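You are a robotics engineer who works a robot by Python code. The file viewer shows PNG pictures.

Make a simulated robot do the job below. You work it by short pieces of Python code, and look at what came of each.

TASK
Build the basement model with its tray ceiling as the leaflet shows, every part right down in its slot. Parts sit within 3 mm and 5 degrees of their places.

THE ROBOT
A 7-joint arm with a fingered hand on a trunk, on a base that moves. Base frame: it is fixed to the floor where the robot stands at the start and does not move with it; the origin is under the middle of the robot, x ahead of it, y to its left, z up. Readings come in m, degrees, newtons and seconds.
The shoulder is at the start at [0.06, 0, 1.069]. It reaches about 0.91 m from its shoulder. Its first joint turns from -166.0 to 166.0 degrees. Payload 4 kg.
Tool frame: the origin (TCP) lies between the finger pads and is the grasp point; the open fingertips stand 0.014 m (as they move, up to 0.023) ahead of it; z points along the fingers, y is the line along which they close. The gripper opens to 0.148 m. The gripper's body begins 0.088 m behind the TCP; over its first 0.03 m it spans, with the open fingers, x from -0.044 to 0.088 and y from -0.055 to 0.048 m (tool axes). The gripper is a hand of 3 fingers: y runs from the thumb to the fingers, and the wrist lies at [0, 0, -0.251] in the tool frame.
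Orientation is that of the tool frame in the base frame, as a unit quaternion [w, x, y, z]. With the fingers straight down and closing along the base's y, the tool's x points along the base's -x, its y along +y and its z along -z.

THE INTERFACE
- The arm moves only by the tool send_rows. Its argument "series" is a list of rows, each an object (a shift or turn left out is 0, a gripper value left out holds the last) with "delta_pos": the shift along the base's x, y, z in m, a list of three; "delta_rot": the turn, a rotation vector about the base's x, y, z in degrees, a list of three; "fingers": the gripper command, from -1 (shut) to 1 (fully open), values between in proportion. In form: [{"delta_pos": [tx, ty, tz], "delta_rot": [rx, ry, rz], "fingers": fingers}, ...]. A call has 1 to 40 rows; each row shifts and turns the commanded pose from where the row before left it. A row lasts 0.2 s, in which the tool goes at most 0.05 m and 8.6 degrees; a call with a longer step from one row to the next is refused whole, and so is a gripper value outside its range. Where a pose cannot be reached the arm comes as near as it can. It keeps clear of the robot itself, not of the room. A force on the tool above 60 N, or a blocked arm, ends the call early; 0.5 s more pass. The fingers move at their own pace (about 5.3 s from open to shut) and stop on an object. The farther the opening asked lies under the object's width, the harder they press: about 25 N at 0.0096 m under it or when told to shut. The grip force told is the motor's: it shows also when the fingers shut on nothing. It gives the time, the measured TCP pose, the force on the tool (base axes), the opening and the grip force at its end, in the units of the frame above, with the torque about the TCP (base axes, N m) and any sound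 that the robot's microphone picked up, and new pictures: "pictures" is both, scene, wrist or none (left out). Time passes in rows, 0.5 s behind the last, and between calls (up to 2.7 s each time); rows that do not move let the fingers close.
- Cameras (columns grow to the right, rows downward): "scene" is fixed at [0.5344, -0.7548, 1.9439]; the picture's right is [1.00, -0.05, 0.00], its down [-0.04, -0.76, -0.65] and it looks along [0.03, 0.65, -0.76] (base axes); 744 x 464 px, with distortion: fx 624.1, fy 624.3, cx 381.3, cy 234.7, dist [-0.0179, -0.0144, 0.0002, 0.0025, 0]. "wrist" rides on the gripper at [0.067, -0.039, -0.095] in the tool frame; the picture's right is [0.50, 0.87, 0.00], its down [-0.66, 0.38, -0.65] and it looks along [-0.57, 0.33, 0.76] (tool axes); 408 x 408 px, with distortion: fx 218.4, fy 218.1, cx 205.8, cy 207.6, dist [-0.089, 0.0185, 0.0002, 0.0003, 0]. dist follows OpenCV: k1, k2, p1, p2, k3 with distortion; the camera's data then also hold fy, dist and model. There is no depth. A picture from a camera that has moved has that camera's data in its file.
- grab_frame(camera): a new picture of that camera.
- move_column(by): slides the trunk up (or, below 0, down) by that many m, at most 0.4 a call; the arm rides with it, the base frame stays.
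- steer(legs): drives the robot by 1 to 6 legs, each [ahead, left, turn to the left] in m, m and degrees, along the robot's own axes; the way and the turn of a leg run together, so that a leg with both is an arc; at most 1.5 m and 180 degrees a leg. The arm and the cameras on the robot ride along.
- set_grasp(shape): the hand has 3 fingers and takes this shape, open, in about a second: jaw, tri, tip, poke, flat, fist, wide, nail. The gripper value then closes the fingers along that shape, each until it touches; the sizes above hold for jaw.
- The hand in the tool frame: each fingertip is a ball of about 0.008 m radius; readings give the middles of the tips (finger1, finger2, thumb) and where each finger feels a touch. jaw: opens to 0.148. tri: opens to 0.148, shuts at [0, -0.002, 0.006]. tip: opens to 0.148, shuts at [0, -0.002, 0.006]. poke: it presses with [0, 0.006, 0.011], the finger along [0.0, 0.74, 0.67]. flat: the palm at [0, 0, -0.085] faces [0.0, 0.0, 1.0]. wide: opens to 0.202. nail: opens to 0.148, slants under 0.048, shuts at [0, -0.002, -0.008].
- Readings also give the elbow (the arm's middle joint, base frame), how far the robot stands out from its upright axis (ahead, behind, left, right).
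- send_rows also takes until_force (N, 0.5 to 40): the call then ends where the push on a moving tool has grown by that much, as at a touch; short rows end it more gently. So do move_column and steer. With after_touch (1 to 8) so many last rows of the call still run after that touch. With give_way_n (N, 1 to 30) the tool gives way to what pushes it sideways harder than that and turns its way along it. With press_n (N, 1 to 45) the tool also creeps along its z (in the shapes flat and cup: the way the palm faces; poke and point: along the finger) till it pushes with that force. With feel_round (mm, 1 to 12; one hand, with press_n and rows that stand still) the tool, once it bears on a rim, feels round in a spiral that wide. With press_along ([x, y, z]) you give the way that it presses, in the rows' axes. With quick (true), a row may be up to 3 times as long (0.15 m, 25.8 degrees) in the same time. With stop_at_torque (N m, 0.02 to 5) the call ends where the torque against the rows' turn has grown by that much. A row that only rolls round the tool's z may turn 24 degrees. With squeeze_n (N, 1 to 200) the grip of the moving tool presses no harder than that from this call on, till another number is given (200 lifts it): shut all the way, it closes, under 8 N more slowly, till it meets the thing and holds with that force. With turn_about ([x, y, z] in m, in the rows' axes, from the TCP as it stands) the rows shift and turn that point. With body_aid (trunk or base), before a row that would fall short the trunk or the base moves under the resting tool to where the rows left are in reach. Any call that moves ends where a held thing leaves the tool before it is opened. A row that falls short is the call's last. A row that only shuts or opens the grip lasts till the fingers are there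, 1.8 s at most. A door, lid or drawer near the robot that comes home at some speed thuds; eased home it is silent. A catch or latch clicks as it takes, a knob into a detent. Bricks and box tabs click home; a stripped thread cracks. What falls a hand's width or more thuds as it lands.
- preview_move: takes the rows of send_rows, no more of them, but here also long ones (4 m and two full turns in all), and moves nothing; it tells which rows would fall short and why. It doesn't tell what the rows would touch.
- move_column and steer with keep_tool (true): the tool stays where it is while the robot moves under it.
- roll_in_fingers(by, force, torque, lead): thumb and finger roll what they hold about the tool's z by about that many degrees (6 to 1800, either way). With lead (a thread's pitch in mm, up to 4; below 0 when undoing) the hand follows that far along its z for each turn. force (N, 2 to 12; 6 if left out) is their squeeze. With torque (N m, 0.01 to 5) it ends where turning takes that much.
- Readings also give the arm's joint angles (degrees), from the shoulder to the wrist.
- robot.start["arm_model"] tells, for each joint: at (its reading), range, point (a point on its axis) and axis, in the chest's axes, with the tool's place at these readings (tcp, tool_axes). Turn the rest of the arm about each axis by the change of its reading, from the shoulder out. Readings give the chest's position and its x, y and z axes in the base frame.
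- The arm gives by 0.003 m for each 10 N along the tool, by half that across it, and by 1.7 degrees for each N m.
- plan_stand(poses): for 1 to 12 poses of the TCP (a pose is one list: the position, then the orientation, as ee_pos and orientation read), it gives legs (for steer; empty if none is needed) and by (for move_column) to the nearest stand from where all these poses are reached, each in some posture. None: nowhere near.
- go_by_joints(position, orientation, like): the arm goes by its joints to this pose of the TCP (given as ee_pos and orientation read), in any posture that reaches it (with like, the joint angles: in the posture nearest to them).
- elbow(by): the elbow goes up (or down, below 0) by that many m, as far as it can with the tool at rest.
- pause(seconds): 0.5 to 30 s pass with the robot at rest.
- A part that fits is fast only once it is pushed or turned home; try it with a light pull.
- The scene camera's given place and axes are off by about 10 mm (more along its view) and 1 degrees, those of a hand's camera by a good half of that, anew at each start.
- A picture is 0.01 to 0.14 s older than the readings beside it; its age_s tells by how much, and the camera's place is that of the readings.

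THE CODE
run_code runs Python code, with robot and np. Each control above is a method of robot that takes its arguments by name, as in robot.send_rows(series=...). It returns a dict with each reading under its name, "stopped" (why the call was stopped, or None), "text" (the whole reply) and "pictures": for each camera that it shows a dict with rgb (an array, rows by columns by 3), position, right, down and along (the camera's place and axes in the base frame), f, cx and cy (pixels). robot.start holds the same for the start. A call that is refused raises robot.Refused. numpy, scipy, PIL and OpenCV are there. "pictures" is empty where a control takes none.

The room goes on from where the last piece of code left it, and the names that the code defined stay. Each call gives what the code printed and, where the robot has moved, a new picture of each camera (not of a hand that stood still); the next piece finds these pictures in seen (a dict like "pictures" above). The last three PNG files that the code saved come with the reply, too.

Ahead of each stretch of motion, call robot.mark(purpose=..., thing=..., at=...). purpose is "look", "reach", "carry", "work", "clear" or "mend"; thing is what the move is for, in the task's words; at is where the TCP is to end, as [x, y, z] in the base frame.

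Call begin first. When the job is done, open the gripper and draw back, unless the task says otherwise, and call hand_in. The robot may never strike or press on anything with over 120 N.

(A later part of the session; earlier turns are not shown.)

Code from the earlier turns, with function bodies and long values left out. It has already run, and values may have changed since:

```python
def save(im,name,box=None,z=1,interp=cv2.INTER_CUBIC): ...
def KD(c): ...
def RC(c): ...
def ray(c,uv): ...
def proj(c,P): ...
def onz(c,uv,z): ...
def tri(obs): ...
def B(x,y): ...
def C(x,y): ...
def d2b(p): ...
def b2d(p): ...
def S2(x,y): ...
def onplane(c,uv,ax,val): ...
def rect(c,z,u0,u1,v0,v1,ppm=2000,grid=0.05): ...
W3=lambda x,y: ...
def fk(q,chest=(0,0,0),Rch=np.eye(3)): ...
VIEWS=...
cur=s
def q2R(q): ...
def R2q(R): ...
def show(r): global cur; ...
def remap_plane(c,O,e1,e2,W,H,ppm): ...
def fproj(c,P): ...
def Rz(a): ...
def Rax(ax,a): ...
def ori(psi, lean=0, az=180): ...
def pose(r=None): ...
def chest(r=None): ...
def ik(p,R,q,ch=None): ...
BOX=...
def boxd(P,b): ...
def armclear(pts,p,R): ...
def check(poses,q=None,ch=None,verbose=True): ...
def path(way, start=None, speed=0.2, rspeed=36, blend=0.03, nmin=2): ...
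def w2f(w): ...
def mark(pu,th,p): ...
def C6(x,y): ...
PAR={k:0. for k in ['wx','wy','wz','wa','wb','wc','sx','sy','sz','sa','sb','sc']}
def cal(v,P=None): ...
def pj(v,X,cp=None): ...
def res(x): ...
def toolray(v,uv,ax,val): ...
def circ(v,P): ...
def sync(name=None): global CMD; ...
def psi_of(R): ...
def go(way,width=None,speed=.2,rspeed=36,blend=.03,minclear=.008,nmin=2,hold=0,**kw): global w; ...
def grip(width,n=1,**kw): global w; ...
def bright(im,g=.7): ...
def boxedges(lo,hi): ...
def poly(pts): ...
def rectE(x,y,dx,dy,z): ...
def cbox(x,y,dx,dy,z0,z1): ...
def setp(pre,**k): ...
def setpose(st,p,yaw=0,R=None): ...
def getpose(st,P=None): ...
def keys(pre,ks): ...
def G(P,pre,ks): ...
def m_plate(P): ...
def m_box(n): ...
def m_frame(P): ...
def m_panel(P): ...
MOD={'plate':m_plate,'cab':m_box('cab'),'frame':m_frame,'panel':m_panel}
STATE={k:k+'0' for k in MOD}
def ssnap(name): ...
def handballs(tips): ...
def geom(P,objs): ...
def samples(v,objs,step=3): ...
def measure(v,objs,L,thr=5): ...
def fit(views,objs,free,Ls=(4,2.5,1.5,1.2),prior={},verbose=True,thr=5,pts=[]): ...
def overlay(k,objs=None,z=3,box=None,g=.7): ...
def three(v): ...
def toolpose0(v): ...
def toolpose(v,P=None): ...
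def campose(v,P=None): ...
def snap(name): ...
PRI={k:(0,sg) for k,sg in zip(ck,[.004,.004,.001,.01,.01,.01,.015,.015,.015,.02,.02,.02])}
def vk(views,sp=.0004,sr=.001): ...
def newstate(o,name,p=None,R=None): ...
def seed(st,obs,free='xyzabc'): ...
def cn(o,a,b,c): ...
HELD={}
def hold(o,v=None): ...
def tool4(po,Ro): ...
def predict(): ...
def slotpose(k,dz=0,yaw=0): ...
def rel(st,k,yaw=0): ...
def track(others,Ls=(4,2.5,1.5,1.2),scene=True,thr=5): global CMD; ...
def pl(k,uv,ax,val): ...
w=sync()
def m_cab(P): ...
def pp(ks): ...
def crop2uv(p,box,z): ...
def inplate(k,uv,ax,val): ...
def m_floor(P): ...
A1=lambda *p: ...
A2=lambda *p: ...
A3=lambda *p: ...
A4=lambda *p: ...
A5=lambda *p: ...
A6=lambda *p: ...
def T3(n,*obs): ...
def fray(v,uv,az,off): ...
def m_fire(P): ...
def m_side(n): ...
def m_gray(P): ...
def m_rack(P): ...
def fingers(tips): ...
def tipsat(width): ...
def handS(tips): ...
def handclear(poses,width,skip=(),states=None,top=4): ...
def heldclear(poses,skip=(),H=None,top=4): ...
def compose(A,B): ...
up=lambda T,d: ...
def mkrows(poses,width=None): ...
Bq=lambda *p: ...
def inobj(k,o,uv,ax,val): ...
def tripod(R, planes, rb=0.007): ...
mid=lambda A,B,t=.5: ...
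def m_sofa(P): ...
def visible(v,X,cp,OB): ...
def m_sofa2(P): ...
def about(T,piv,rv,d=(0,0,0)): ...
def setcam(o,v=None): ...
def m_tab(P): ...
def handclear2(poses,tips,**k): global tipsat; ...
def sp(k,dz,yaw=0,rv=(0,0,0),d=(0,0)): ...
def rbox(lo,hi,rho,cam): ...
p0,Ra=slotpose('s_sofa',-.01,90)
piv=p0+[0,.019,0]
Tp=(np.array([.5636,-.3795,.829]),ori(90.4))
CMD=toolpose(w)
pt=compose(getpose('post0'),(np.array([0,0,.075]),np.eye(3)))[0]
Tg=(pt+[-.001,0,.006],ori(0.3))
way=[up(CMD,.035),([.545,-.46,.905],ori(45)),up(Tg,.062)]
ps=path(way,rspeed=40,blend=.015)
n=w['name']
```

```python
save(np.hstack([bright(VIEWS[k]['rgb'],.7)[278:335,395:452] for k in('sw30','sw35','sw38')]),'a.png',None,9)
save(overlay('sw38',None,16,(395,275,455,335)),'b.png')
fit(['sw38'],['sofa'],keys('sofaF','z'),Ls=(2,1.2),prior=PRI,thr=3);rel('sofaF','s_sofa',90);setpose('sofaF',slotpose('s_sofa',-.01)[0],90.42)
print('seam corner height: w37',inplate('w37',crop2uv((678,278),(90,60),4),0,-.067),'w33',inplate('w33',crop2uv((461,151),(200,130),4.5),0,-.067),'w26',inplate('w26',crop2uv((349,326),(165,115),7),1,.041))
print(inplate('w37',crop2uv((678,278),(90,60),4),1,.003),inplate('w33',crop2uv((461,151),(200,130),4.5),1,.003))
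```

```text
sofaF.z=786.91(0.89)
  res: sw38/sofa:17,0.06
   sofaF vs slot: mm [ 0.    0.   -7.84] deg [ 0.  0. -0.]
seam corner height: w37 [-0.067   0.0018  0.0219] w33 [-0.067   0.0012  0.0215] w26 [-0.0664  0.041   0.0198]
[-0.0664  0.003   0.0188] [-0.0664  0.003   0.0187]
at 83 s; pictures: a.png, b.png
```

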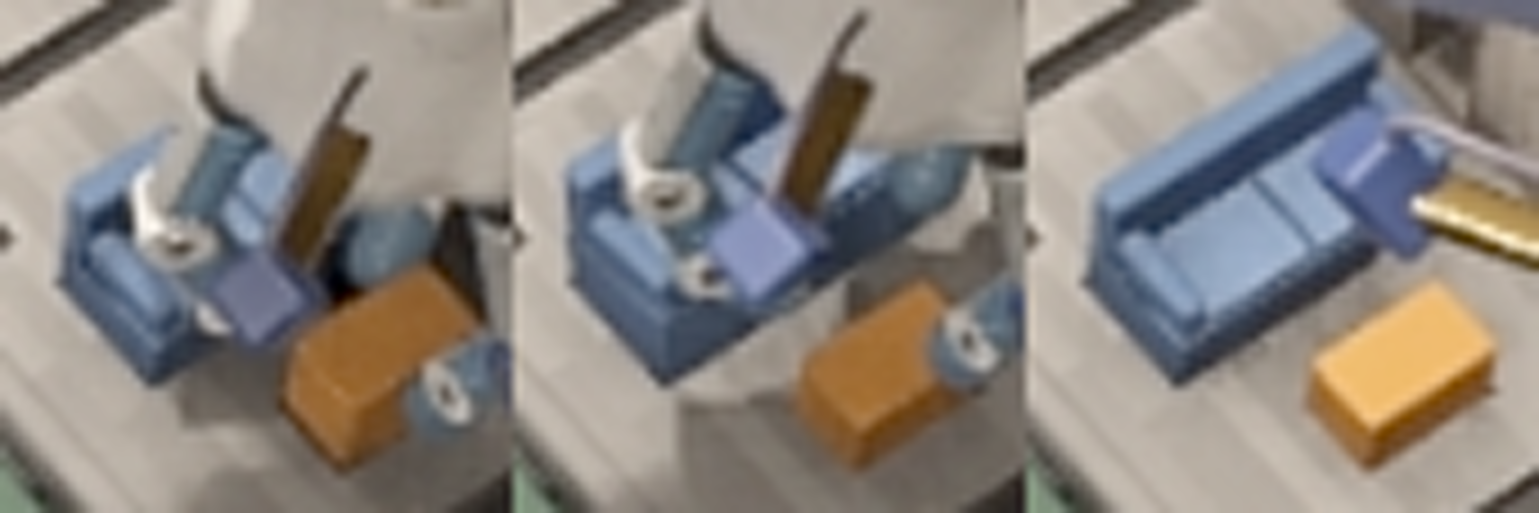

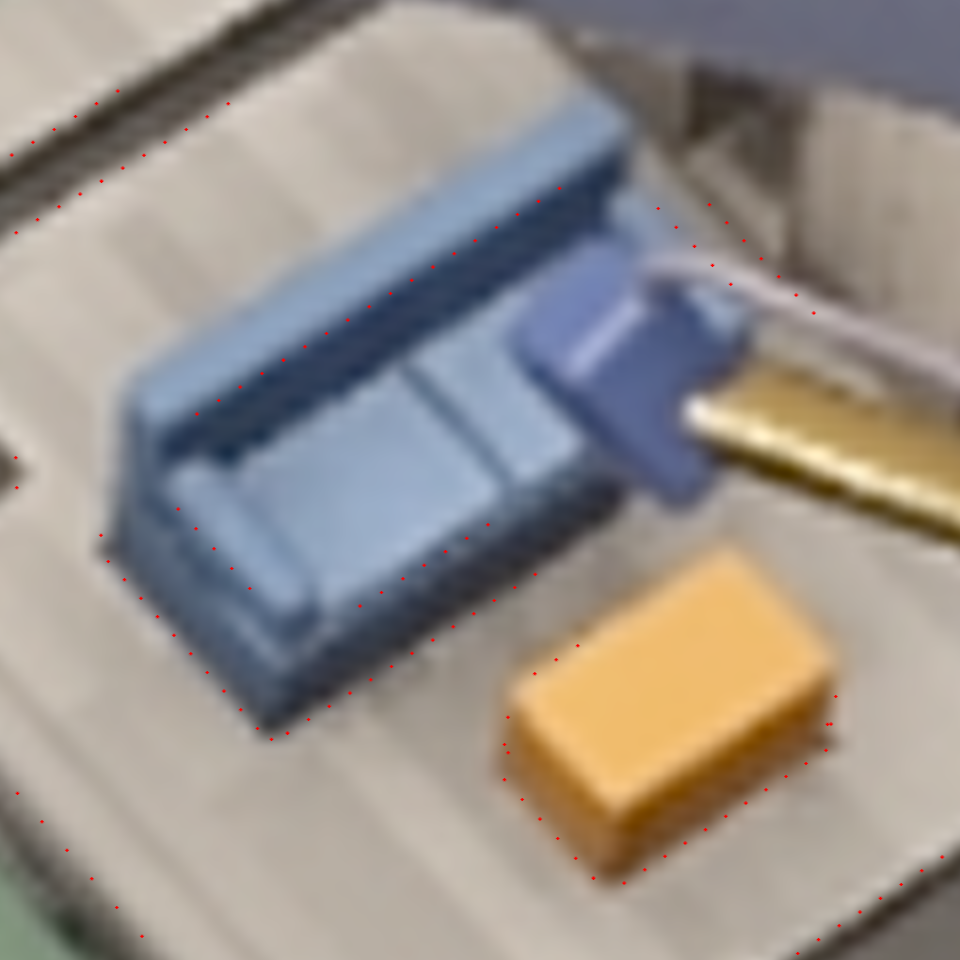

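```python
setp('post',dx=.012,dy=.012);setp('tab',h=.03);setp('tabF',z=slotpose('s_tab',-.01)[0][2]);setp('sofa',hs=.032,h=.051,ha=.04)
pt=compose(getpose('post0'),(np.array([0,0,.075]),np.eye(3)))[0];Tg=(pt+[-.001,0,.006],ori(0.4));CMD=toolpose(w)
go([Tg],speed=.1,width=.03)
newstate('post','post1')
grip(0,n=3,squeeze_n=6)
n=w['name'];ssnap('s'+n);fit([n,'s'+n],['post','plate','holder'],keys('post1','xyzabc')+vk([n]),Ls=(7,4,2,1.2),prior=PRI)
save(overlay(n,None,6,(130,100,290,300),.6),'a.png')
```

```text
check: n 5 ik err 0.0001 clear (np.float64(0.045), 'wallR', 3) q end [ 72.   8.  36. 112.  -6.  61. -33.] elbow [ 0.281 -0.385  1.227] wrist [ 0.532 -0.55   1.103]
t 84.4 stopped: None | desk tcp [ 0.5319 -0.5504  0.8512] psi 0.69 z [ 0.001  -0.0018 -1.    ] F [-0.5 -0.4 -0.9] T [-0.02  0.   -0.02] w 0.0291 g 0.1
   q [75.9, 8.9, 41.0, 112.3, -6.9, 61.1, -32.2] elbow [ 0.2791 -0.3856  1.2263] chest [ 0.1751 -0.3174  0.8978] tips [[0.0199, 0.0113, 0.0052], [-0.0198, 0.0115, 0.0054], [0.0001, -0.0227, 0.006]]
    {"joints allow a turn about the tool's z of": [210.0, -190.0]}
   w39 true [ 0.5322 -0.5502  0.8517] err mm [ 0.2  0.3 -0.3] deg [-0.16 -0.01  0.22]
t 86.3 stopped: None | desk tcp [ 0.5319 -0.5504  0.8514] psi 0.69 z [ 0.001  -0.0018 -1.    ] F [ 0.2  0.3 -0.5] T [-0.    0.04 -0.04] w 0.0096 g 6.2
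   q [75.9, 8.8, 41.0, 112.3, -6.8, 61.1, -32.2] elbow [ 0.2777 -0.3897  1.2293] chest [ 0.175  -0.3174  0.8978] tips [[0.0128, 0.0072, 0.0062], [-0.0115, 0.0052, 0.0058], [0.0001, -0.0104, 0.0053]]
    {'mean force': [0.04, 0.13, 0.0], 'touch': [[0.0074, 0.007, 0.0058], [-0.0048, 0.0055, 0.006], [0.0001, -0.0035, 0.005]], "joints allow a turn about the tool's z of": [210.0, -190.0]}
   w40 true [ 0.5322 -0.5501  0.8519]
post1.x=534.20(0.70) post1.y=-552.46(1.05) post1.z=769.32(0.47) post1.a=-0.15(0.55) post1.b=0.98(0.39) post1.c=1.30(0.72) w40.x=-0.27(0.08) w40.y=-0.41(0.07) w40.z=-0.30(0.13) w40.a=-0.03(0.05) w40.b=0.01(0.05) w40.c=0.01(0.03)
  res: w40/post:85,0.13 w40/plate:273,0.06 w40/holder:60,0.08 sw40/post:11,0.82 sw40/plate:79,0.07 sw40/holder:21,0.08
at 86 s; pictures: scene, wrist, a.png
```

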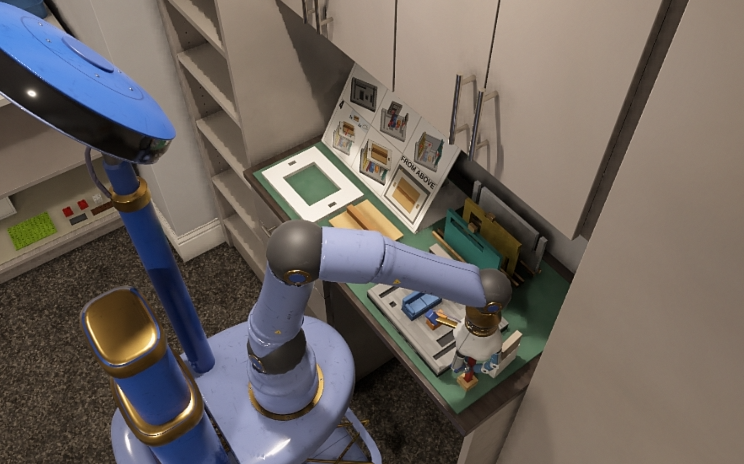

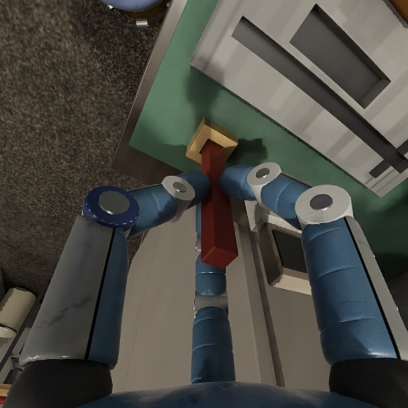

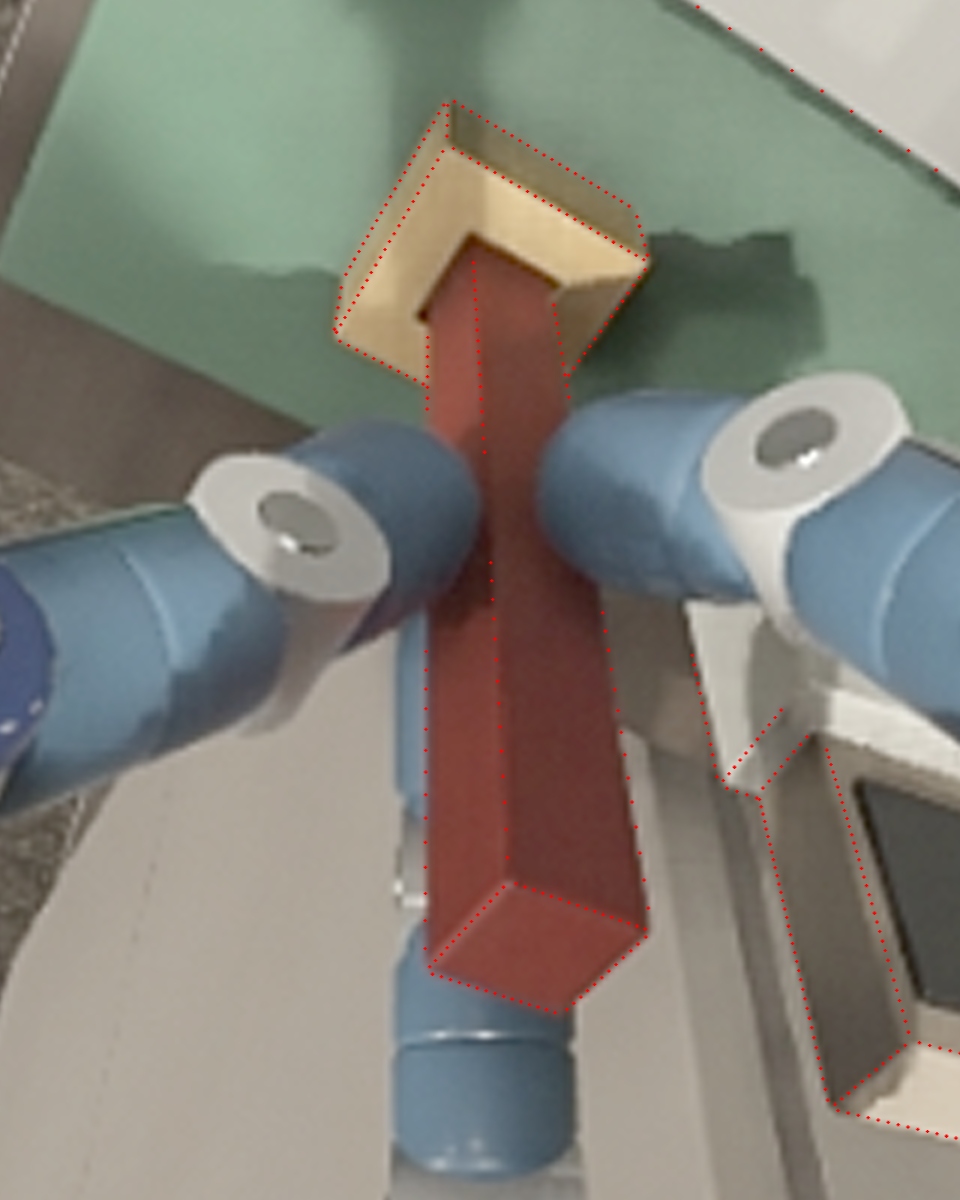

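```python
setp('post',dx=.0117,dy=.0117)
fit([n,'s'+n],['post'],keys('post1','xyzabc'),Ls=(2,1.2),prior=PRI)
hold('post');CMD=toolpose(w)
T=tool4(*sp('s_post',.005));Tf=tool4(*sp('s_post',-.01))
way=[up(CMD,.04),tool4([.506,-.50,.823],Rz(.4)),tool4([.503,-.345,.82],Rz(.4)),up(T,.012),T]
ps=path(way,speed=.15,blend=.012);handclear2(ps,cur['fingertips'],skip=['post']);heldclear(ps[2:])
mark('carry','post',Tf[0])
go(way,speed=.15,blend=.012)
st=track(['plate']);rel(st,'s_post')
save(overlay(w['name'],None,6,(130,100,290,300),.6),'a.png');save(overlay('s'+w['name'],None,6,(360,250,540,400)),'b.png')
```

```text
post1.x=533.12(0.54) post1.y=-551.15(0.78) post1.z=770.38(0.46) post1.a=-0.03(0.50) post1.b=1.17(0.37) post1.c=1.02(0.70)
  res: w40/post:89,0.12 sw40/post:11,0.46
   in hand [-0.3499  1.1004 81.2646] [90.4   0.18 -1.2 ]
   hand clear mm [('fire', (32.0, 0, 36)), ('sofa', (33.3, 11, 47)), ('wallR', (42.4, 0)), ('holder', (57.7, 0, 23))]
   held clear mm [('plate', (5.0, 9)), ('sofa', (9.8, 7)), ('holder', (26.4, 0)), ('tab', (36.8, 4))]
check: n 12 ik err 0.0000 clear (np.float64(0.045), 'wallR', 0) q end [ 69. -25.  53. 127.  22.  69. -26.] elbow [ 0.217 -0.191  1.212] wrist [ 0.506 -0.318  1.132]
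t 89.2 stopped: None | desk tcp [ 0.5104 -0.3193  0.8813] psi 0.13 z [ 0.0225 -0.0037 -0.9997] F [ 0.4  0.2 -0.1] T [ 0.01  0.01 -0.02] w 0.0095 g 5.7
   q [68.2, -24.9, 52.5, 127.5, 21.4, 68.4, -26.0] elbow [ 0.2175 -0.1912  1.2135] chest [ 0.175  -0.3174  0.8977] tips [[0.0121, 0.007, 0.0041], [-0.0115, 0.0052, 0.0058], [0.0001, -0.0104, 0.0053]]
    {'touch': [[0.0081, 0.0074, 0.0042], [-0.0041, 0.0056, 0.0056], [-0.0003, -0.0044, 0.005]], "joints allow a turn about the tool's z of": [250.0, -170.0]}
   w41 true [ 0.5118 -0.3189  0.881 ] err mm [0.3 0.1 0.1] deg [ 0.07 -0.08  0.1 ]
post_w41.x=515.77(0.25) post_w41.y=-319.16(0.29) post_w41.z=801.54(0.56) post_w41.a=-0.42(0.28) post_w41.b=-1.12(0.19) post_w41.c=1.51(0.76) w41.x=0.22(0.19) w41.y=-0.22(0.09) w41.z=0.30(0.18) w41.a=-0.06(0.04) w41.b=-0.00(0.05) w41.c=-0.00(0.03)
  res: w41/post:116,0.22 w41/plate:296,0.09 sw41/post:20,0.40 sw41/plate:207,0.08
   in hand [ 0.1985  2.0032 79.8563] [91.4  -0.26 -0.16]
   post_w41 vs slot: mm [1.5  0.44 6.79] deg [-0.44 -1.11  1.09]
at 89 s; pictures: scene, wrist, a.png, b.png
```

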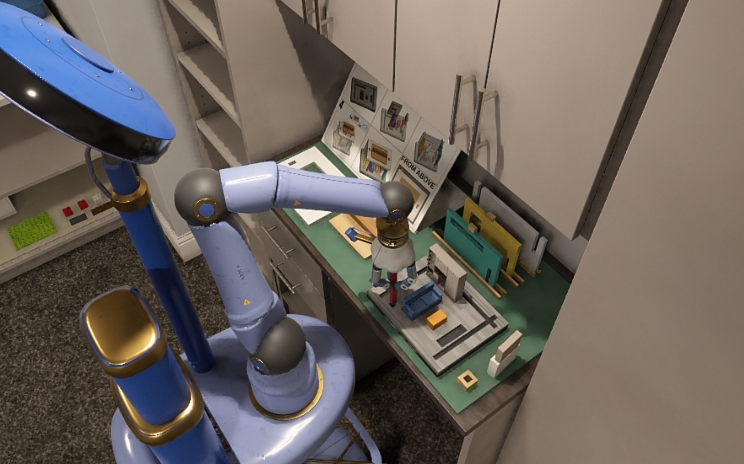

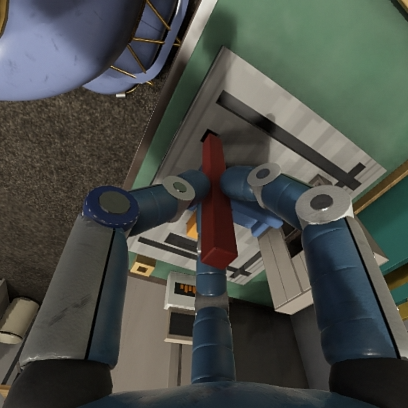

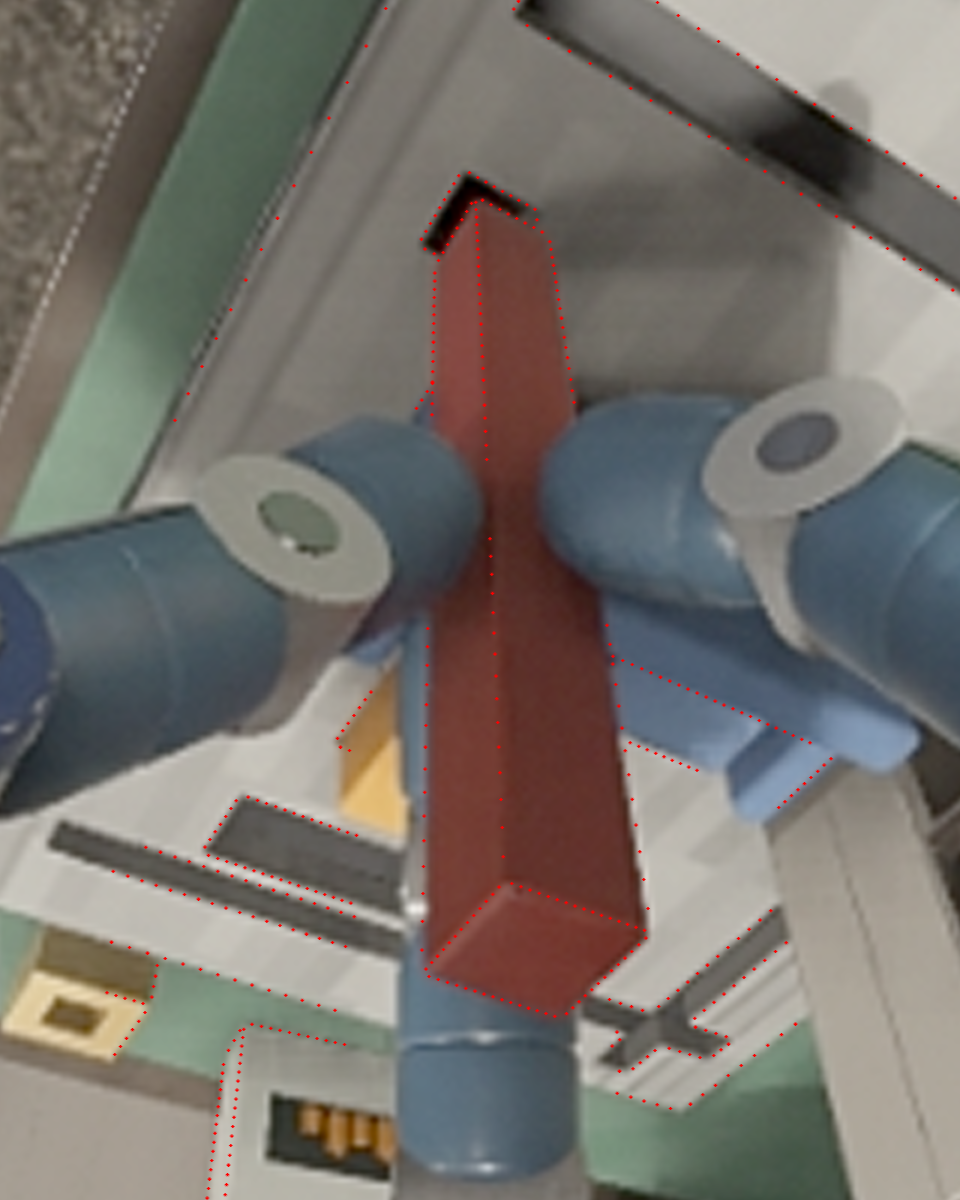

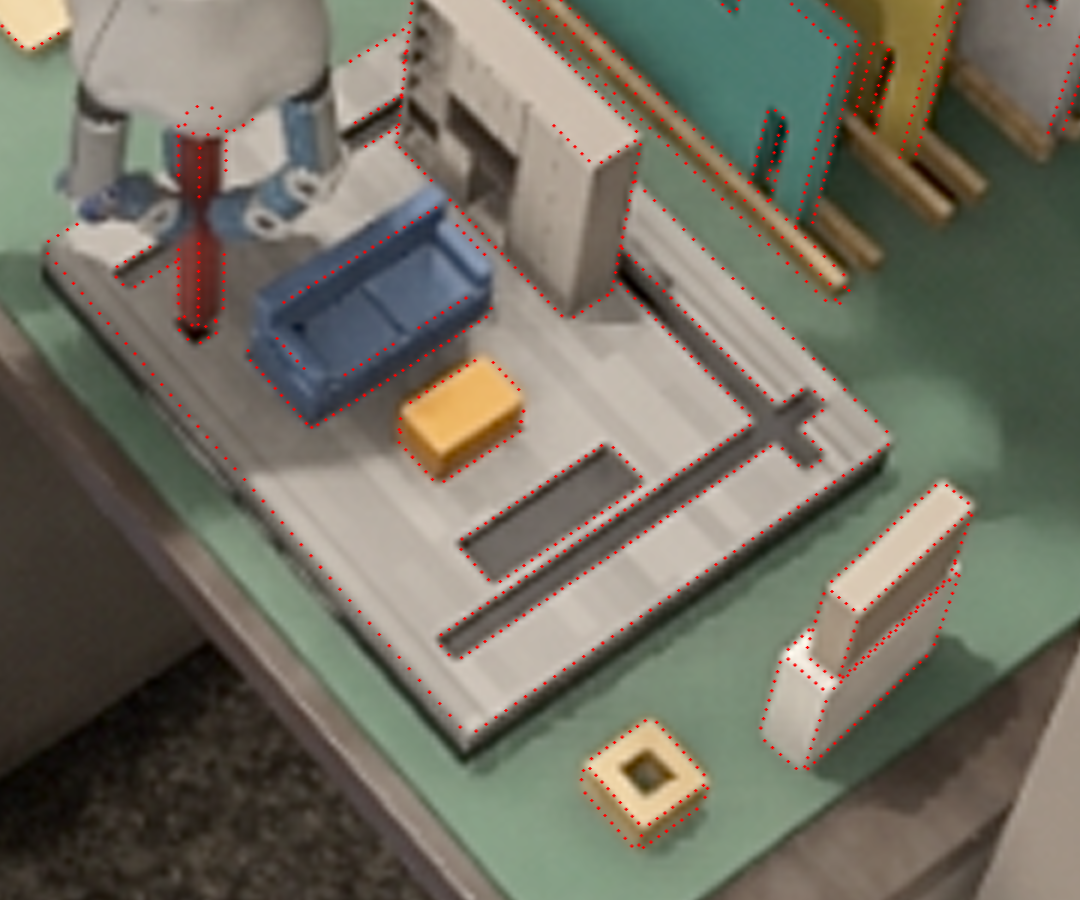

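```python
n=w['name'];setp('post',h=.1198)
fit([n,'s'+n],['post'],keys(st,'xyzabc')+keys('post','dx dy'),Ls=(2,1.2),prior=PRI);rel(st,'s_post');hold('post')
def nudge(k,dz,yaw=0,rot=False,d=(0,0)):
    st=STATE[HELD['o']];po,Ro=getpose(st);p,R=sp(k,dz,yaw,d=d)
    return tool4(p,R if rot else Ro)
go([nudge('s_post',.0015)],speed=.02)
st=track(['plate'],Ls=(2,1.5,1.2));rel(st,'s_post')
save(overlay(w['name'],None,14,(185,115,245,175),.6),'a.png')
```

```text
post_w41.x=515.52(0.20) post_w41.y=-318.93(0.27) post_w41.z=801.84(0.45) post_w41.a=-0.83(0.22) post_w41.b=-1.37(0.15) post_w41.c=1.47(0.89) post.dx=11.30(0.18) post.dy=11.45(0.26)
  res: w41/post:120,0.16 sw41/post:20,0.14
   post_w41 vs slot: mm [1.26 0.68 7.09] deg [-0.85 -1.36  1.05]
   in hand [ 0.4328  1.7676 79.546 ] [91.37 -0.67  0.09]
check: n 3 ik err 0.0000 clear (np.float64(0.095), 'cupboard', 0) q end [ 68. -25.  53. 128.  21.  67. -26.] elbow [ 0.217 -0.195  1.213] wrist [ 0.505 -0.319  1.126]
t 90.2 stopped: None | desk tcp [ 0.5096 -0.3204  0.8769] psi 0.13 z [ 0.0233 -0.001  -0.9997] F [ 0.3  0.1 -0.1] T [-0.02 -0.01 -0.05] w 0.0092 g 5.9
   q [68.0, -24.9, 52.4, 128.5, 21.5, 67.4, -26.3] elbow [ 0.2175 -0.1912  1.2135] chest [ 0.175  -0.3173  0.8977] tips [[0.0114, 0.0084, 0.0048], [-0.0115, 0.0052, 0.0058], [0.0001, -0.0104, 0.0053]]
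    {'touch': [[0.0072, 0.0086, 0.0049], [-0.0054, 0.006, 0.0052], [-0.001, -0.0035, 0.0047]], "joints allow a turn about the tool's z of": [250.0, -160.0]}
   w42 true [ 0.5097 -0.3198  0.8765] err mm [-1.  -0.   0.8] deg [ 0.02 -0.09  0.01]
post_w42.x=514.30(0.24) post_w42.y=-316.85(0.26) post_w42.z=796.38(0.39) post_w42.a=1.23(0.21) post_w42.b=-1.77(0.16) post_w42.c=0.26(0.68) w42.x=0.26(0.19) w42.y=0.15(0.08) w42.z=-0.60(0.18) w42.a=0.00(0.04) w42.b=0.04(0.05) w42.c=-0.00(0.03)
  res: w42/post:125,0.12 w42/plate:292,0.09 sw42/post:20,0.20 sw42/plate:205,0.08
   in hand [ 3.0465  2.5199 79.5942] [90.09  1.37  0.45]
   post_w42 vs slot: mm [0.03 2.75 1.63] deg [ 1.23 -1.77 -0.19]
at 90 s; pictures: scene, wrist, a.png
```

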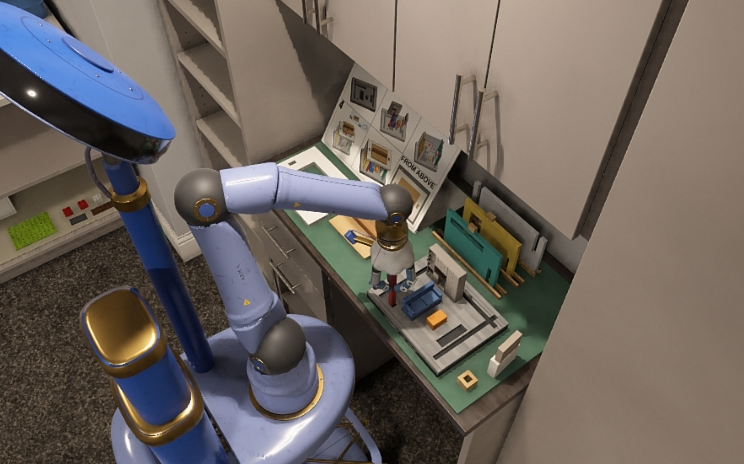

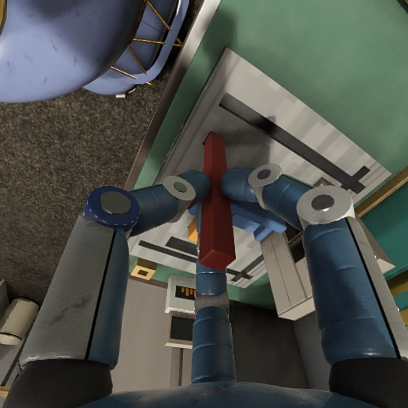

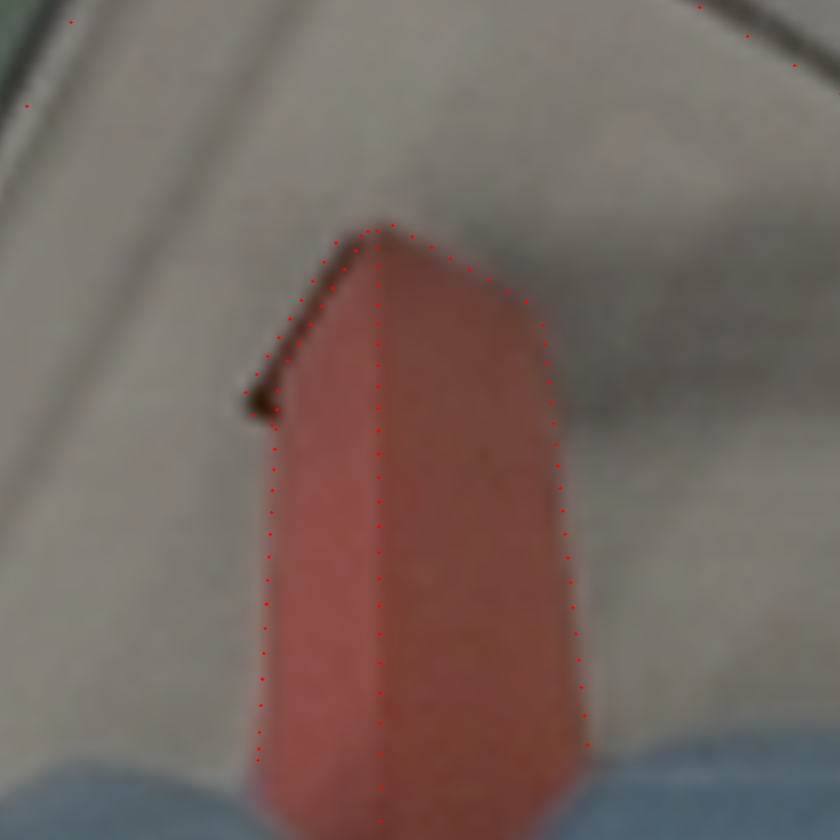

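```python
go([nudge('s_post',.0006),nudge('s_post',-.004)],speed=.012,blend=.0003,until_force=2.5)
st=track(['plate'],Ls=(4,2,1.5,1.2));rel(st,'s_post')
save(overlay(w['name'],None,14,(185,115,245,175),.6),'a.png')
```

```text
check: n 5 ik err 0.0000 clear (np.float64(0.099), 'cupboard', 0) q end [ 69. -24.  53. 129.  21.  66. -26.] elbow [ 0.218 -0.197  1.214] wrist [ 0.504 -0.322  1.121]
t 91.5 stopped: None | desk tcp [ 0.5089 -0.3228  0.8708] psi 0.13 z [ 0.0233 -0.001  -0.9997] F [ 0.8 -0.5  0.7] T [ 0.   -0.01  0.02] w 0.0097 g 6.3
   q [68.3, -24.2, 52.9, 129.3, 21.3, 66.1, -26.2] elbow [ 0.2177 -0.1965  1.2146] chest [ 0.175  -0.3173  0.8977] tips [[0.0114, 0.0084, 0.0048], [-0.0114, 0.0073, 0.0057], [0.0001, -0.0104, 0.0053]]
    {'touch': [[0.0071, 0.0077, 0.005], [-0.0047, 0.0073, 0.0061], [0.0004, -0.0042, 0.0054]], "joints allow a turn about the tool's z of": [250.0, -160.0]}
   w43 true [ 0.5094 -0.3221  0.8703] err mm [-0.6  0.4  0. ] deg [ 0.06  0.02 -0.04]
post_w43.x=514.85(0.35) post_w43.y=-319.46(0.53) post_w43.z=790.50(0.43) post_w43.a=0.85(0.37) post_w43.b=-2.03(0.26) post_w43.c=0.37(0.82) w43.x=0.68(0.18) w43.y=0.35(0.08) w43.z=-0.18(0.17) w43.a=-0.02(0.04) w43.b=0.00(0.05) w43.c=0.05(0.03)
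  res: w43/post:104,0.15 w43/plate:299,0.07 sw43/post:17,0.19 sw43/plate:204,0.08
   in hand [ 2.4269  3.0203 79.6965] [90.21  0.95  0.73]
   post_w43 vs slot: mm [ 0.58  0.14 -4.24] deg [ 0.85 -2.03 -0.07]
at 92 s; pictures: scene, wrist, a.png
```

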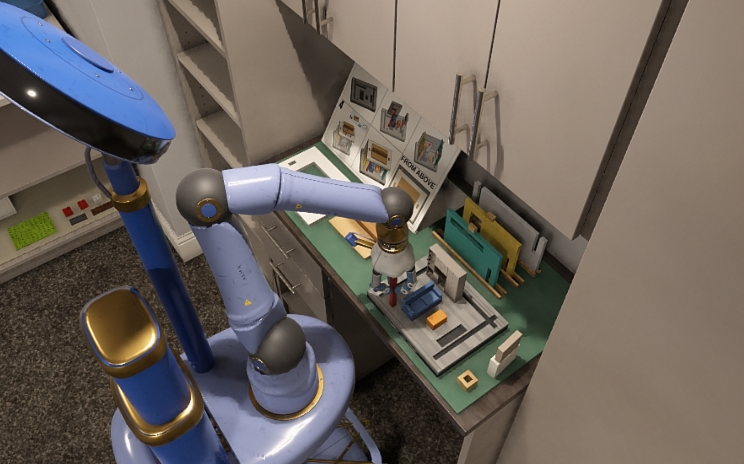

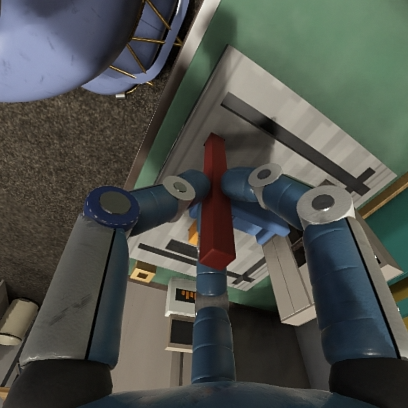

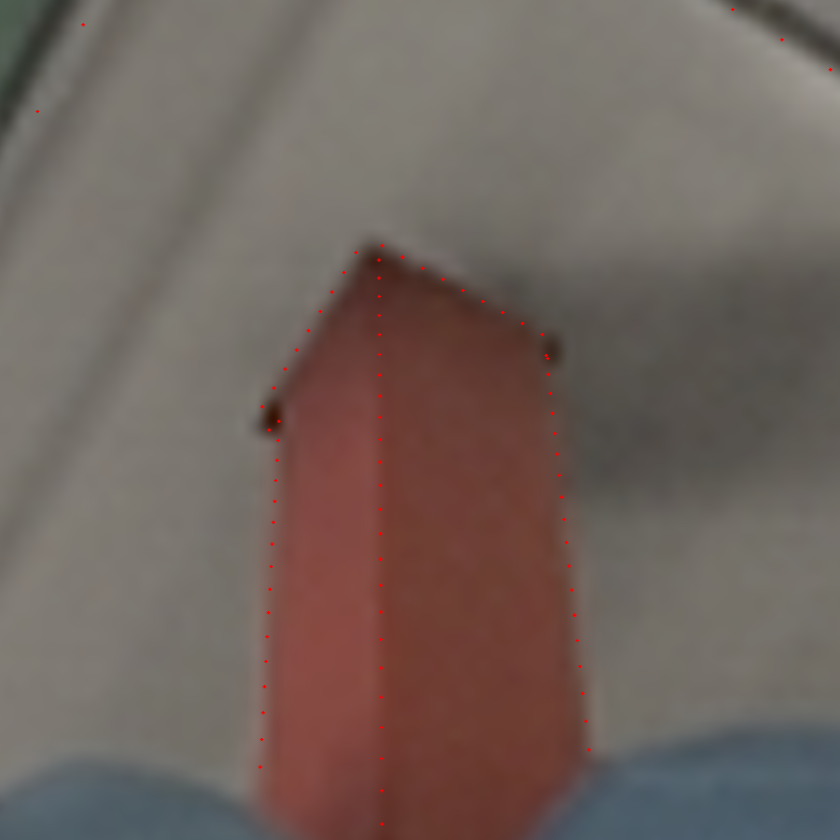

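```python
go([nudge('s_post',-.007,rot=True),nudge('s_post',-.013,rot=True)],speed=.01,rspeed=5,blend=.0005,until_force=3.5)
st=track(['plate'],Ls=(4,2,1.5,1.2));rel(st,'s_post')
```

```text
check: n 7 ik err 0.0000 clear (np.float64(0.098), 'cupboard', 2) q end [ 71. -22.  58. 128.  19.  65. -23.] elbow [ 0.228 -0.206  1.218] wrist [ 0.515 -0.317  1.112]
t 93.5 stopped: stopped in row 7: the force on the tool changed by as much as was asked; the commanded pose now lies on the row's line, as far along as the tool got | desk tcp [ 0.5111 -0.3214  0.8639] psi 0.17 z [-0.0136 -0.0211 -0.9997] F [0.8 0.2 1.9] T [ 0.01  0.01 -0.04] w 0.0092 g 6.1
   q [70.2, -22.0, 57.2, 128.2, 18.8, 65.9, -23.0] elbow [ 0.2276 -0.2027  1.2166] chest [ 0.175  -0.3174  0.8977] tips [[0.0128, 0.0081, 0.0062], [-0.0114, 0.0073, 0.0057], [0.0001, -0.0104, 0.0053]]
    {'touch': [[0.0072, 0.009, 0.0058], [-0.0049, 0.0072, 0.0062], [-0.0001, -0.0035, 0.0049]], "joints allow a turn about the tool's z of": [250.0, -170.0], 'stopped in row 7': "the force on the tool changed by as much as was asked; the commanded pose now lies on the row's line, as far along as the tool got"}
   w44 true [ 0.5114 -0.3207  0.8643] err mm [-0.9 -0.   2.8] deg [-0.16  0.09  0.01]
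post_w44.x=514.15(0.40) post_w44.y=-320.04(0.61) post_w44.z=784.53(0.39) post_w44.a=0.03(0.39) post_w44.b=-0.05(0.27) post_w44.c=-0.28(0.79) w44.x=0.52(0.18) w44.y=-0.46(0.07) w44.z=-0.09(0.16) w44.a=-0.03(0.04) w44.b=0.02(0.05) w44.c=0.01(0.03)
  res: w44/post:100,0.16 w44/plate:285,0.09 sw44/post:20,0.21 sw44/plate:205,0.08
   in hand [ 2.7315  3.3821 79.556 ] [89.48  1.17  0.89]
   post_w44 vs slot: mm [ -0.12  -0.44 -10.22] deg [ 0.03 -0.05 -0.7 ]
at 94 s; pictures: scene, wrist
```

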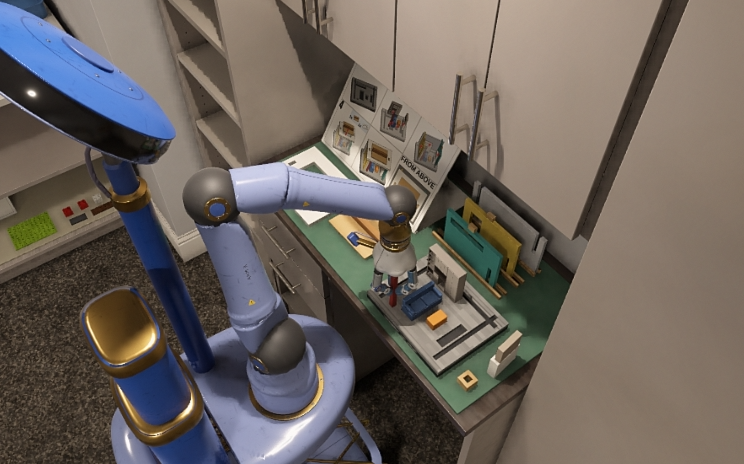

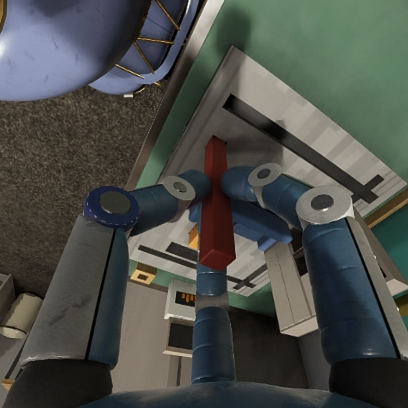

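```python
def m_fire(P):
    dx,dy,h,hm,tx,ty,oy,mx,my,mo,mt=G(P,'fire','dx dy h hm tx ty oy mx my mo mt');a=cbox(0,0,dx,dy,0,hm-mt);m=cbox(0,mo,mx,my,hm-mt,hm);b=cbox(0,oy,tx,ty,hm,h)
    return [e for e in boxedges(*a) if min(e[0][2],e[1][2])==0]+[e for e in boxedges(*m) if min(e[0][2],e[1][2])>hm-mt/2]+boxedges(*b),[a,m,b]
MOD['fire']=m_fire;setp('fire',mx=.071,my=.021,mo=.0005,mt=.004)
vs=['w27','w28','w30','w35','w38','w40','w22']
fit(vs+['w1','w2','s0'],['fire','plate'],keys('fire0','xyc')+keys('fire','dx dy h hm tx ty oy mx my mo')+vk(vs),Ls=(3,2,1.5,1.2),prior=PRI)
mark('clear','post',CMD[0]+[0,0,.065])
newstate('post','postF',*slotpose('s_post',-.01))
grip(.04,n=0)
GF=(np.array([0,PAR['fire.oy']-.0045,.083]),ori(-90));Tg=compose(getpose('fire0'),GF)
way=[(CMD[0]+[.002,.001,.068],ori(0)),([.53,-.40,.925],ori(-25)),up(Tg,.05)]
ps=path(way,rspeed=40,blend=.012);handclear(ps,.04,top=6);handclear([Tg],.04);check(ps)
```

```text
fire0.x=617.56(0.08) fire0.y=-562.21(0.07) fire0.c=7.22(0.11) fire.dx=70.15(0.17) fire.dy=19.01(0.14) fire.h=103.95(0.14) fire.hm=58.00(0.22) fire.tx=59.21(0.20) fire.ty=14.49(0.09) fire.oy=-2.45(0.09) fire.mx=70.00(0.19) fire.my=19.71(0.13) fire.mo=0.25(0.11) w27.x=0.09(0.12) w27.y=-0.09(0.14) w27.z=-0.47(0.19) w27.a=0.08(0.04) w27.b=0.08(0.05) w27.c=0.01(0.05) w28.x=0.15(0.12) w28.y=-0.04(0.14) w28.z=-0.13(0.18) w28.a=-0.01(0.05) w28.b=0.01(0.05) w28.c=0.00(0.05) w30.x=0.45(0.04) w30.y=-0.49(0.05) w30.z=-0.57(0.06) w30.a=-0.01(0.04) w30.b=0.02(0.04) w30.c=0.04(0.03) w35.x=0.12(0.07) w35.y=-0.15(0.07) w35.z=-0.38(0.09) w35.a=0.01(0.04) w35.b=-0.00(0.05) w35.c=0.01(0.03) w38.x=0.26(0.14) w38.y=-0.11(0.12) w38.z=0.07(0.18) w38.a=-0.04(0.05) w38.b=0.00(0.05) w38.c=0.06(0.04) w40.x=-0.30(0.09) w40.y=-0.40(0.07) w40.z=-0.19(0.14) w40.a=-0.05(0.05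) w40.b=0.03(0.05) w40.c=0.01(0.03) w22.x=0.23(0.06) w22.y=-0.56(0.05) w22.z=-0.50(0.10) w22.a=0.05(0.04) w22.b=-0.01(0.04) w22.c=0.05(0.03)
  res: w27/fire:147,0.11 w27/plate:36,0.13 w28/fire:127,0.09 w28/plate:17,0.10 w30/fire:19,0.11 w30/plate:320,0.09 w35/fire:57,0.15 w35/plate:346,0.09 w38/fire:72,0.20 w38/plate:287,0.05 w40/fire:48,0.16 w40/plate:273,0.06 w22/fire:46,0.24 w22/plate:336,0.08 w1/fire:46,0.21 w1/plate:355,0.08 w2/fire:69,0.27 w2/plate:432,0.08 s0/fire:65,0.19 s0/plate:315,0.06
t 94.9 stopped: None | desk tcp [ 0.5111 -0.3214  0.8636] psi 0.17 z [-0.0145 -0.0193 -0.9997] F [-0.  -0.2  0. ] T [-0.    0.04  0.01] w 0.0392 g 0.0
   q [70.3, -22.0, 57.2, 128.2, 18.7, 65.9, -23.0] elbow [ 0.2276 -0.2027  1.2166] chest [ 0.175  -0.3173  0.8977] tips [[0.0239, 0.0141, 0.0054], [-0.0242, 0.0143, 0.0066], [0.0005, -0.0277, 0.0056]]
    {'mean force': [-0.21, 0.15, 0.61], "joints allow a turn about the tool's z of": [250.0, -170.0]}
   w45 true [ 0.5114 -0.321   0.8641]
   hand clear mm [('post', (10.1, 0, 23)), ('wallR', (11.9, 13)), ('fire', (16.1, 12, 23)), ('sofa', (27.2, 0, 47)), ('cab', (54.8, 6, 18)), ('plate', (67.2, 0, 23))]
   hand clear mm [('fire', (3.3, 0, 23)), ('wallR', (11.9, 0)), ('plate', (56.0, 0, 71)), ('mat', (69.0, 0))]
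check: n 14 ik err 0.0001 clear (np.float64(-0.002), 'wallR', 13) q end [ 74.  26.  56.  88. -22.  78.  67.] elbow [ 0.311 -0.468  1.191] wrist [ 0.618 -0.569  1.155]
at 95 s; pictures: scene, wrist
```

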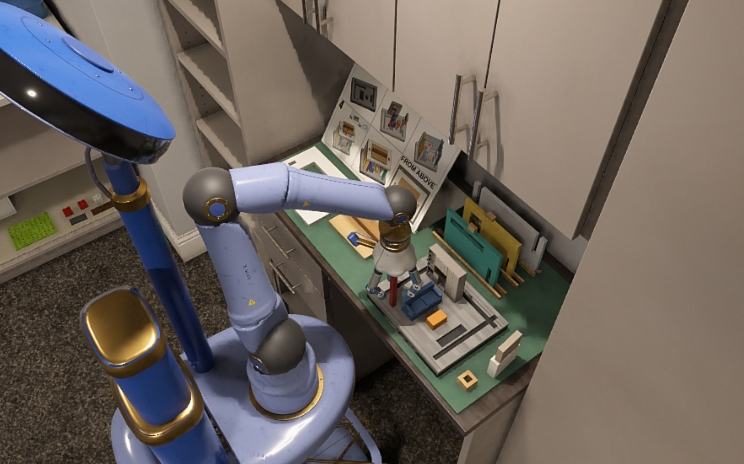

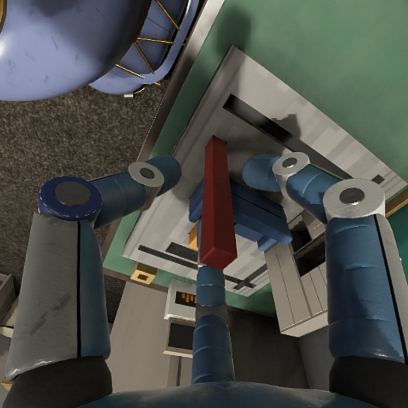

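```python
for p in[(515,512),(700,582),(728,597),(745,600),(905,690),(968,710)]: print(p,pl('w38',W3(*p),2,.769))
for p in[(515,565),(410,745),(330,1030)]: print('floor',pl('w38',W3(*p),2,0))
print(pl('w27',W3(165,510),2,.769),pl('w27',W3(460,0),2,.769))
save(bright(VIEWS['w40']['rgb'],.8),'a.png',(100,150,330,400),5)
def handS(tips):
    S=list(handballs(tips))+[[0,0,-.125,.038],[.066,-.041,-.101,.018],[.05,-.03,-.115,.012]]
    return np.array(S+[[.024*np.cos(a),.028*np.sin(a),-.106,.02] for a in np.radians(np.arange(0,360,30))])
for l,az in((0,0),(4,90),(6,110)):
    GF=(np.array([0,PAR['fire.oy']-.0045,.083]),ori(-90,l,az));handclear([compose(getpose('fire0'),GF)],.036)
```

```text
(515, 512) [ 0.5263 -0.6296  0.769 ]
(700, 582) [ 0.6145 -0.621   0.769 ]
(728, 597) [ 0.6308 -0.6216  0.769 ]
(745, 600) [ 0.6387 -0.619   0.769 ]
(905, 690) [ 0.7517 -0.6246  0.769 ]
(968, 710) [ 0.7961 -0.6181  0.769 ]
floor [ 0.6888 -1.1956  0.    ]
floor [ 0.6881 -1.8104  0.    ]
floor [ 1.0258 -4.0966  0.    ]
[ 0.819  -0.6193  0.769 ] [ 0.6747 -0.6205  0.769 ]
   hand clear mm [('wallR', (0.1, 0)), ('fire', (2.3, 0, 23)), ('plate', (57.1, 0, 71)), ('mat', (69.0, 0))]
   hand clear mm [('fire', (2.6, 0, 23)), ('wallR', (7.5, 0)), ('plate', (55.9, 0, 71)), ('mat', (67.2, 0))]
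   hand clear mm [('fire', (2.7, 0, 23)), ('wallR', (10.1, 0)), ('plate', (55.5, 0, 71)), ('mat', (66.5, 0))]
at 95 s; pictures: a.png
```

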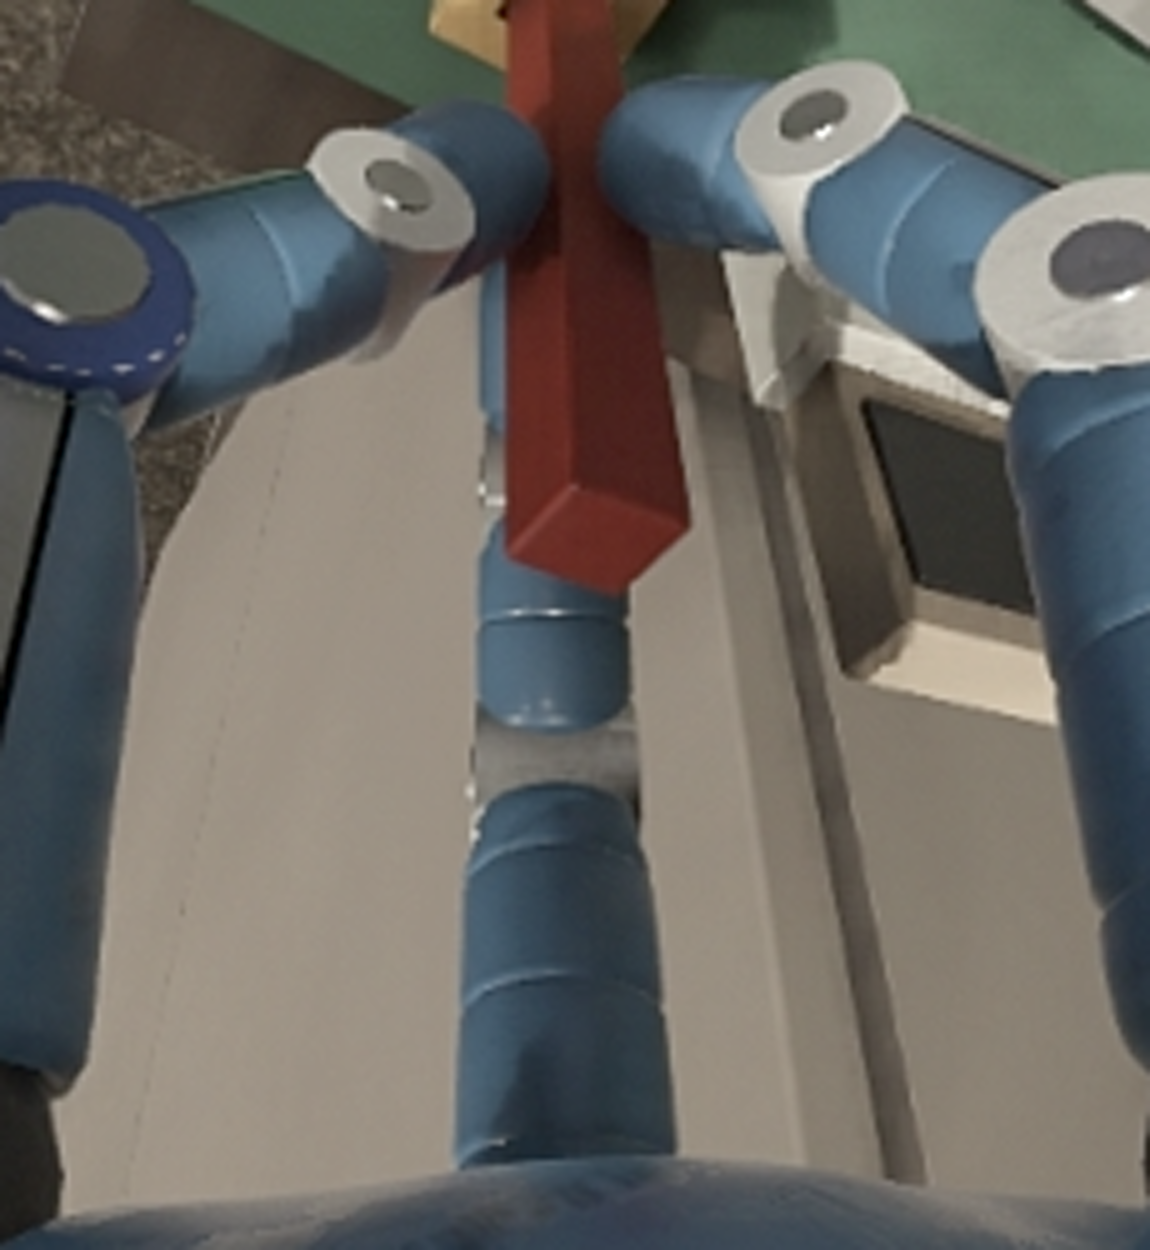

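```python
BOX['wallR']=([.61,-1.5,0],[1.2,-.618,2.4])
n=w['name'];fit([n],['post','plate'],keys('postF','zab')+vk([n]),Ls=(4,2,1.2),prior=PRI);rel('postF','s_post')
CMD=toolpose(w)
GF=(np.array([0,PAR['fire.oy']-.0042,.084]),ori(-90,9,160));Tg=compose(getpose('fire0'),GF)
way=[(CMD[0]+[.002,.001,.068],ori(0)),([.53,-.40,.925],ori(-25,2,167)),up(Tg,.048)]
ps=path(way,rspeed=40,blend=.012);handclear(ps,.04,top=6);handclear([Tg],.036)
mark('reach','fireplace',Tg[0])
go(way,rspeed=40,blend=.012,minclear=.003)
n=w['name'];ssnap('s'+n)
fit(['w27','w38','w40',n,'s0'],['fire','plate'],keys('fire0','xyc')+vk([n]),Ls=(3,2,1.5,1.2),prior=PRI)
save(overlay(n),'a.png')
```

```text
postF.z=785.15(0.47) postF.a=-0.67(0.26) postF.b=-0.39(0.18) w45.x=0.68(0.11) w45.y=-0.22(0.07) w45.z=-0.05(0.17) w45.a=-0.00(0.05) w45.b=0.01(0.05) w45.c=0.01(0.03)
  res: w45/post:132,0.18 w45/plate:283,0.09
   postF vs slot: mm [ 0.   0.  -9.6] deg [-0.67 -0.39  0.  ]
   hand clear mm [('wallR', (5.5, 13)), ('post', (9.4, 0, 23)), ('fire', (12.9, 12, 47)), ('sofa', (27.3, 0, 47)), ('cab', (55.9, 6, 20)), ('plate', (67.3, 0, 23))]
   hand clear mm [('fire', (2.2, 0, 23)), ('wallR', (5.5, 0)), ('plate', (56.8, 0, 71)), ('mat', (67.5, 0))]
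check: n 14 ik err 0.0001 clear (np.float64(0.004), 'wallR', 13) q end [ 83.  19.  59.  97. -16.  64.  62.] elbow [ 0.283 -0.44   1.209] wrist [ 0.58  -0.56   1.151]
t 98.4 stopped: None | desk tcp [ 0.6186 -0.5676  0.9029] psi -82.97 z [ 0.154  -0.0332 -0.9875] F [-0.1 -0.  -0.4] T [ 0.01  0.02 -0.01] w 0.0394 g 0.0
   q [80.7, 18.2, 55.7, 97.1, -14.0, 64.1, 60.7] elbow [ 0.2845 -0.4328  1.2112] chest [ 0.1751 -0.3174  0.898 ] tips [[0.0239, 0.0141, 0.0054], [-0.0242, 0.0143, 0.0066], [0.0005, -0.0277, 0.0056]]
    {"joints allow a turn about the tool's z of": [120.0, -270.0]}
   w46 true [ 0.619  -0.5683  0.9032] err mm [0.6 0.5 0.2] deg [ 0.08 -0.11  0.07]
fire0.x=617.56(0.02) fire0.y=-562.21(0.05) fire0.c=7.23(0.09) w46.x=-0.11(0.12) w46.y=-0.40(0.11) w46.z=0.17(0.19) w46.a=-0.07(0.06) w46.b=-0.02(0.05) w46.c=0.01(0.03)
  res: w27/fire:145,0.11 w27/plate:36,0.13 w38/fire:72,0.21 w38/plate:287,0.05 w40/fire:49,0.16 w40/plate:273,0.06 w46/fire:147,0.47 w46/plate:249,0.08 s0/fire:65,0.20 s0/plate:315,0.06
at 98 s; pictures: scene, wrist, a.png
```

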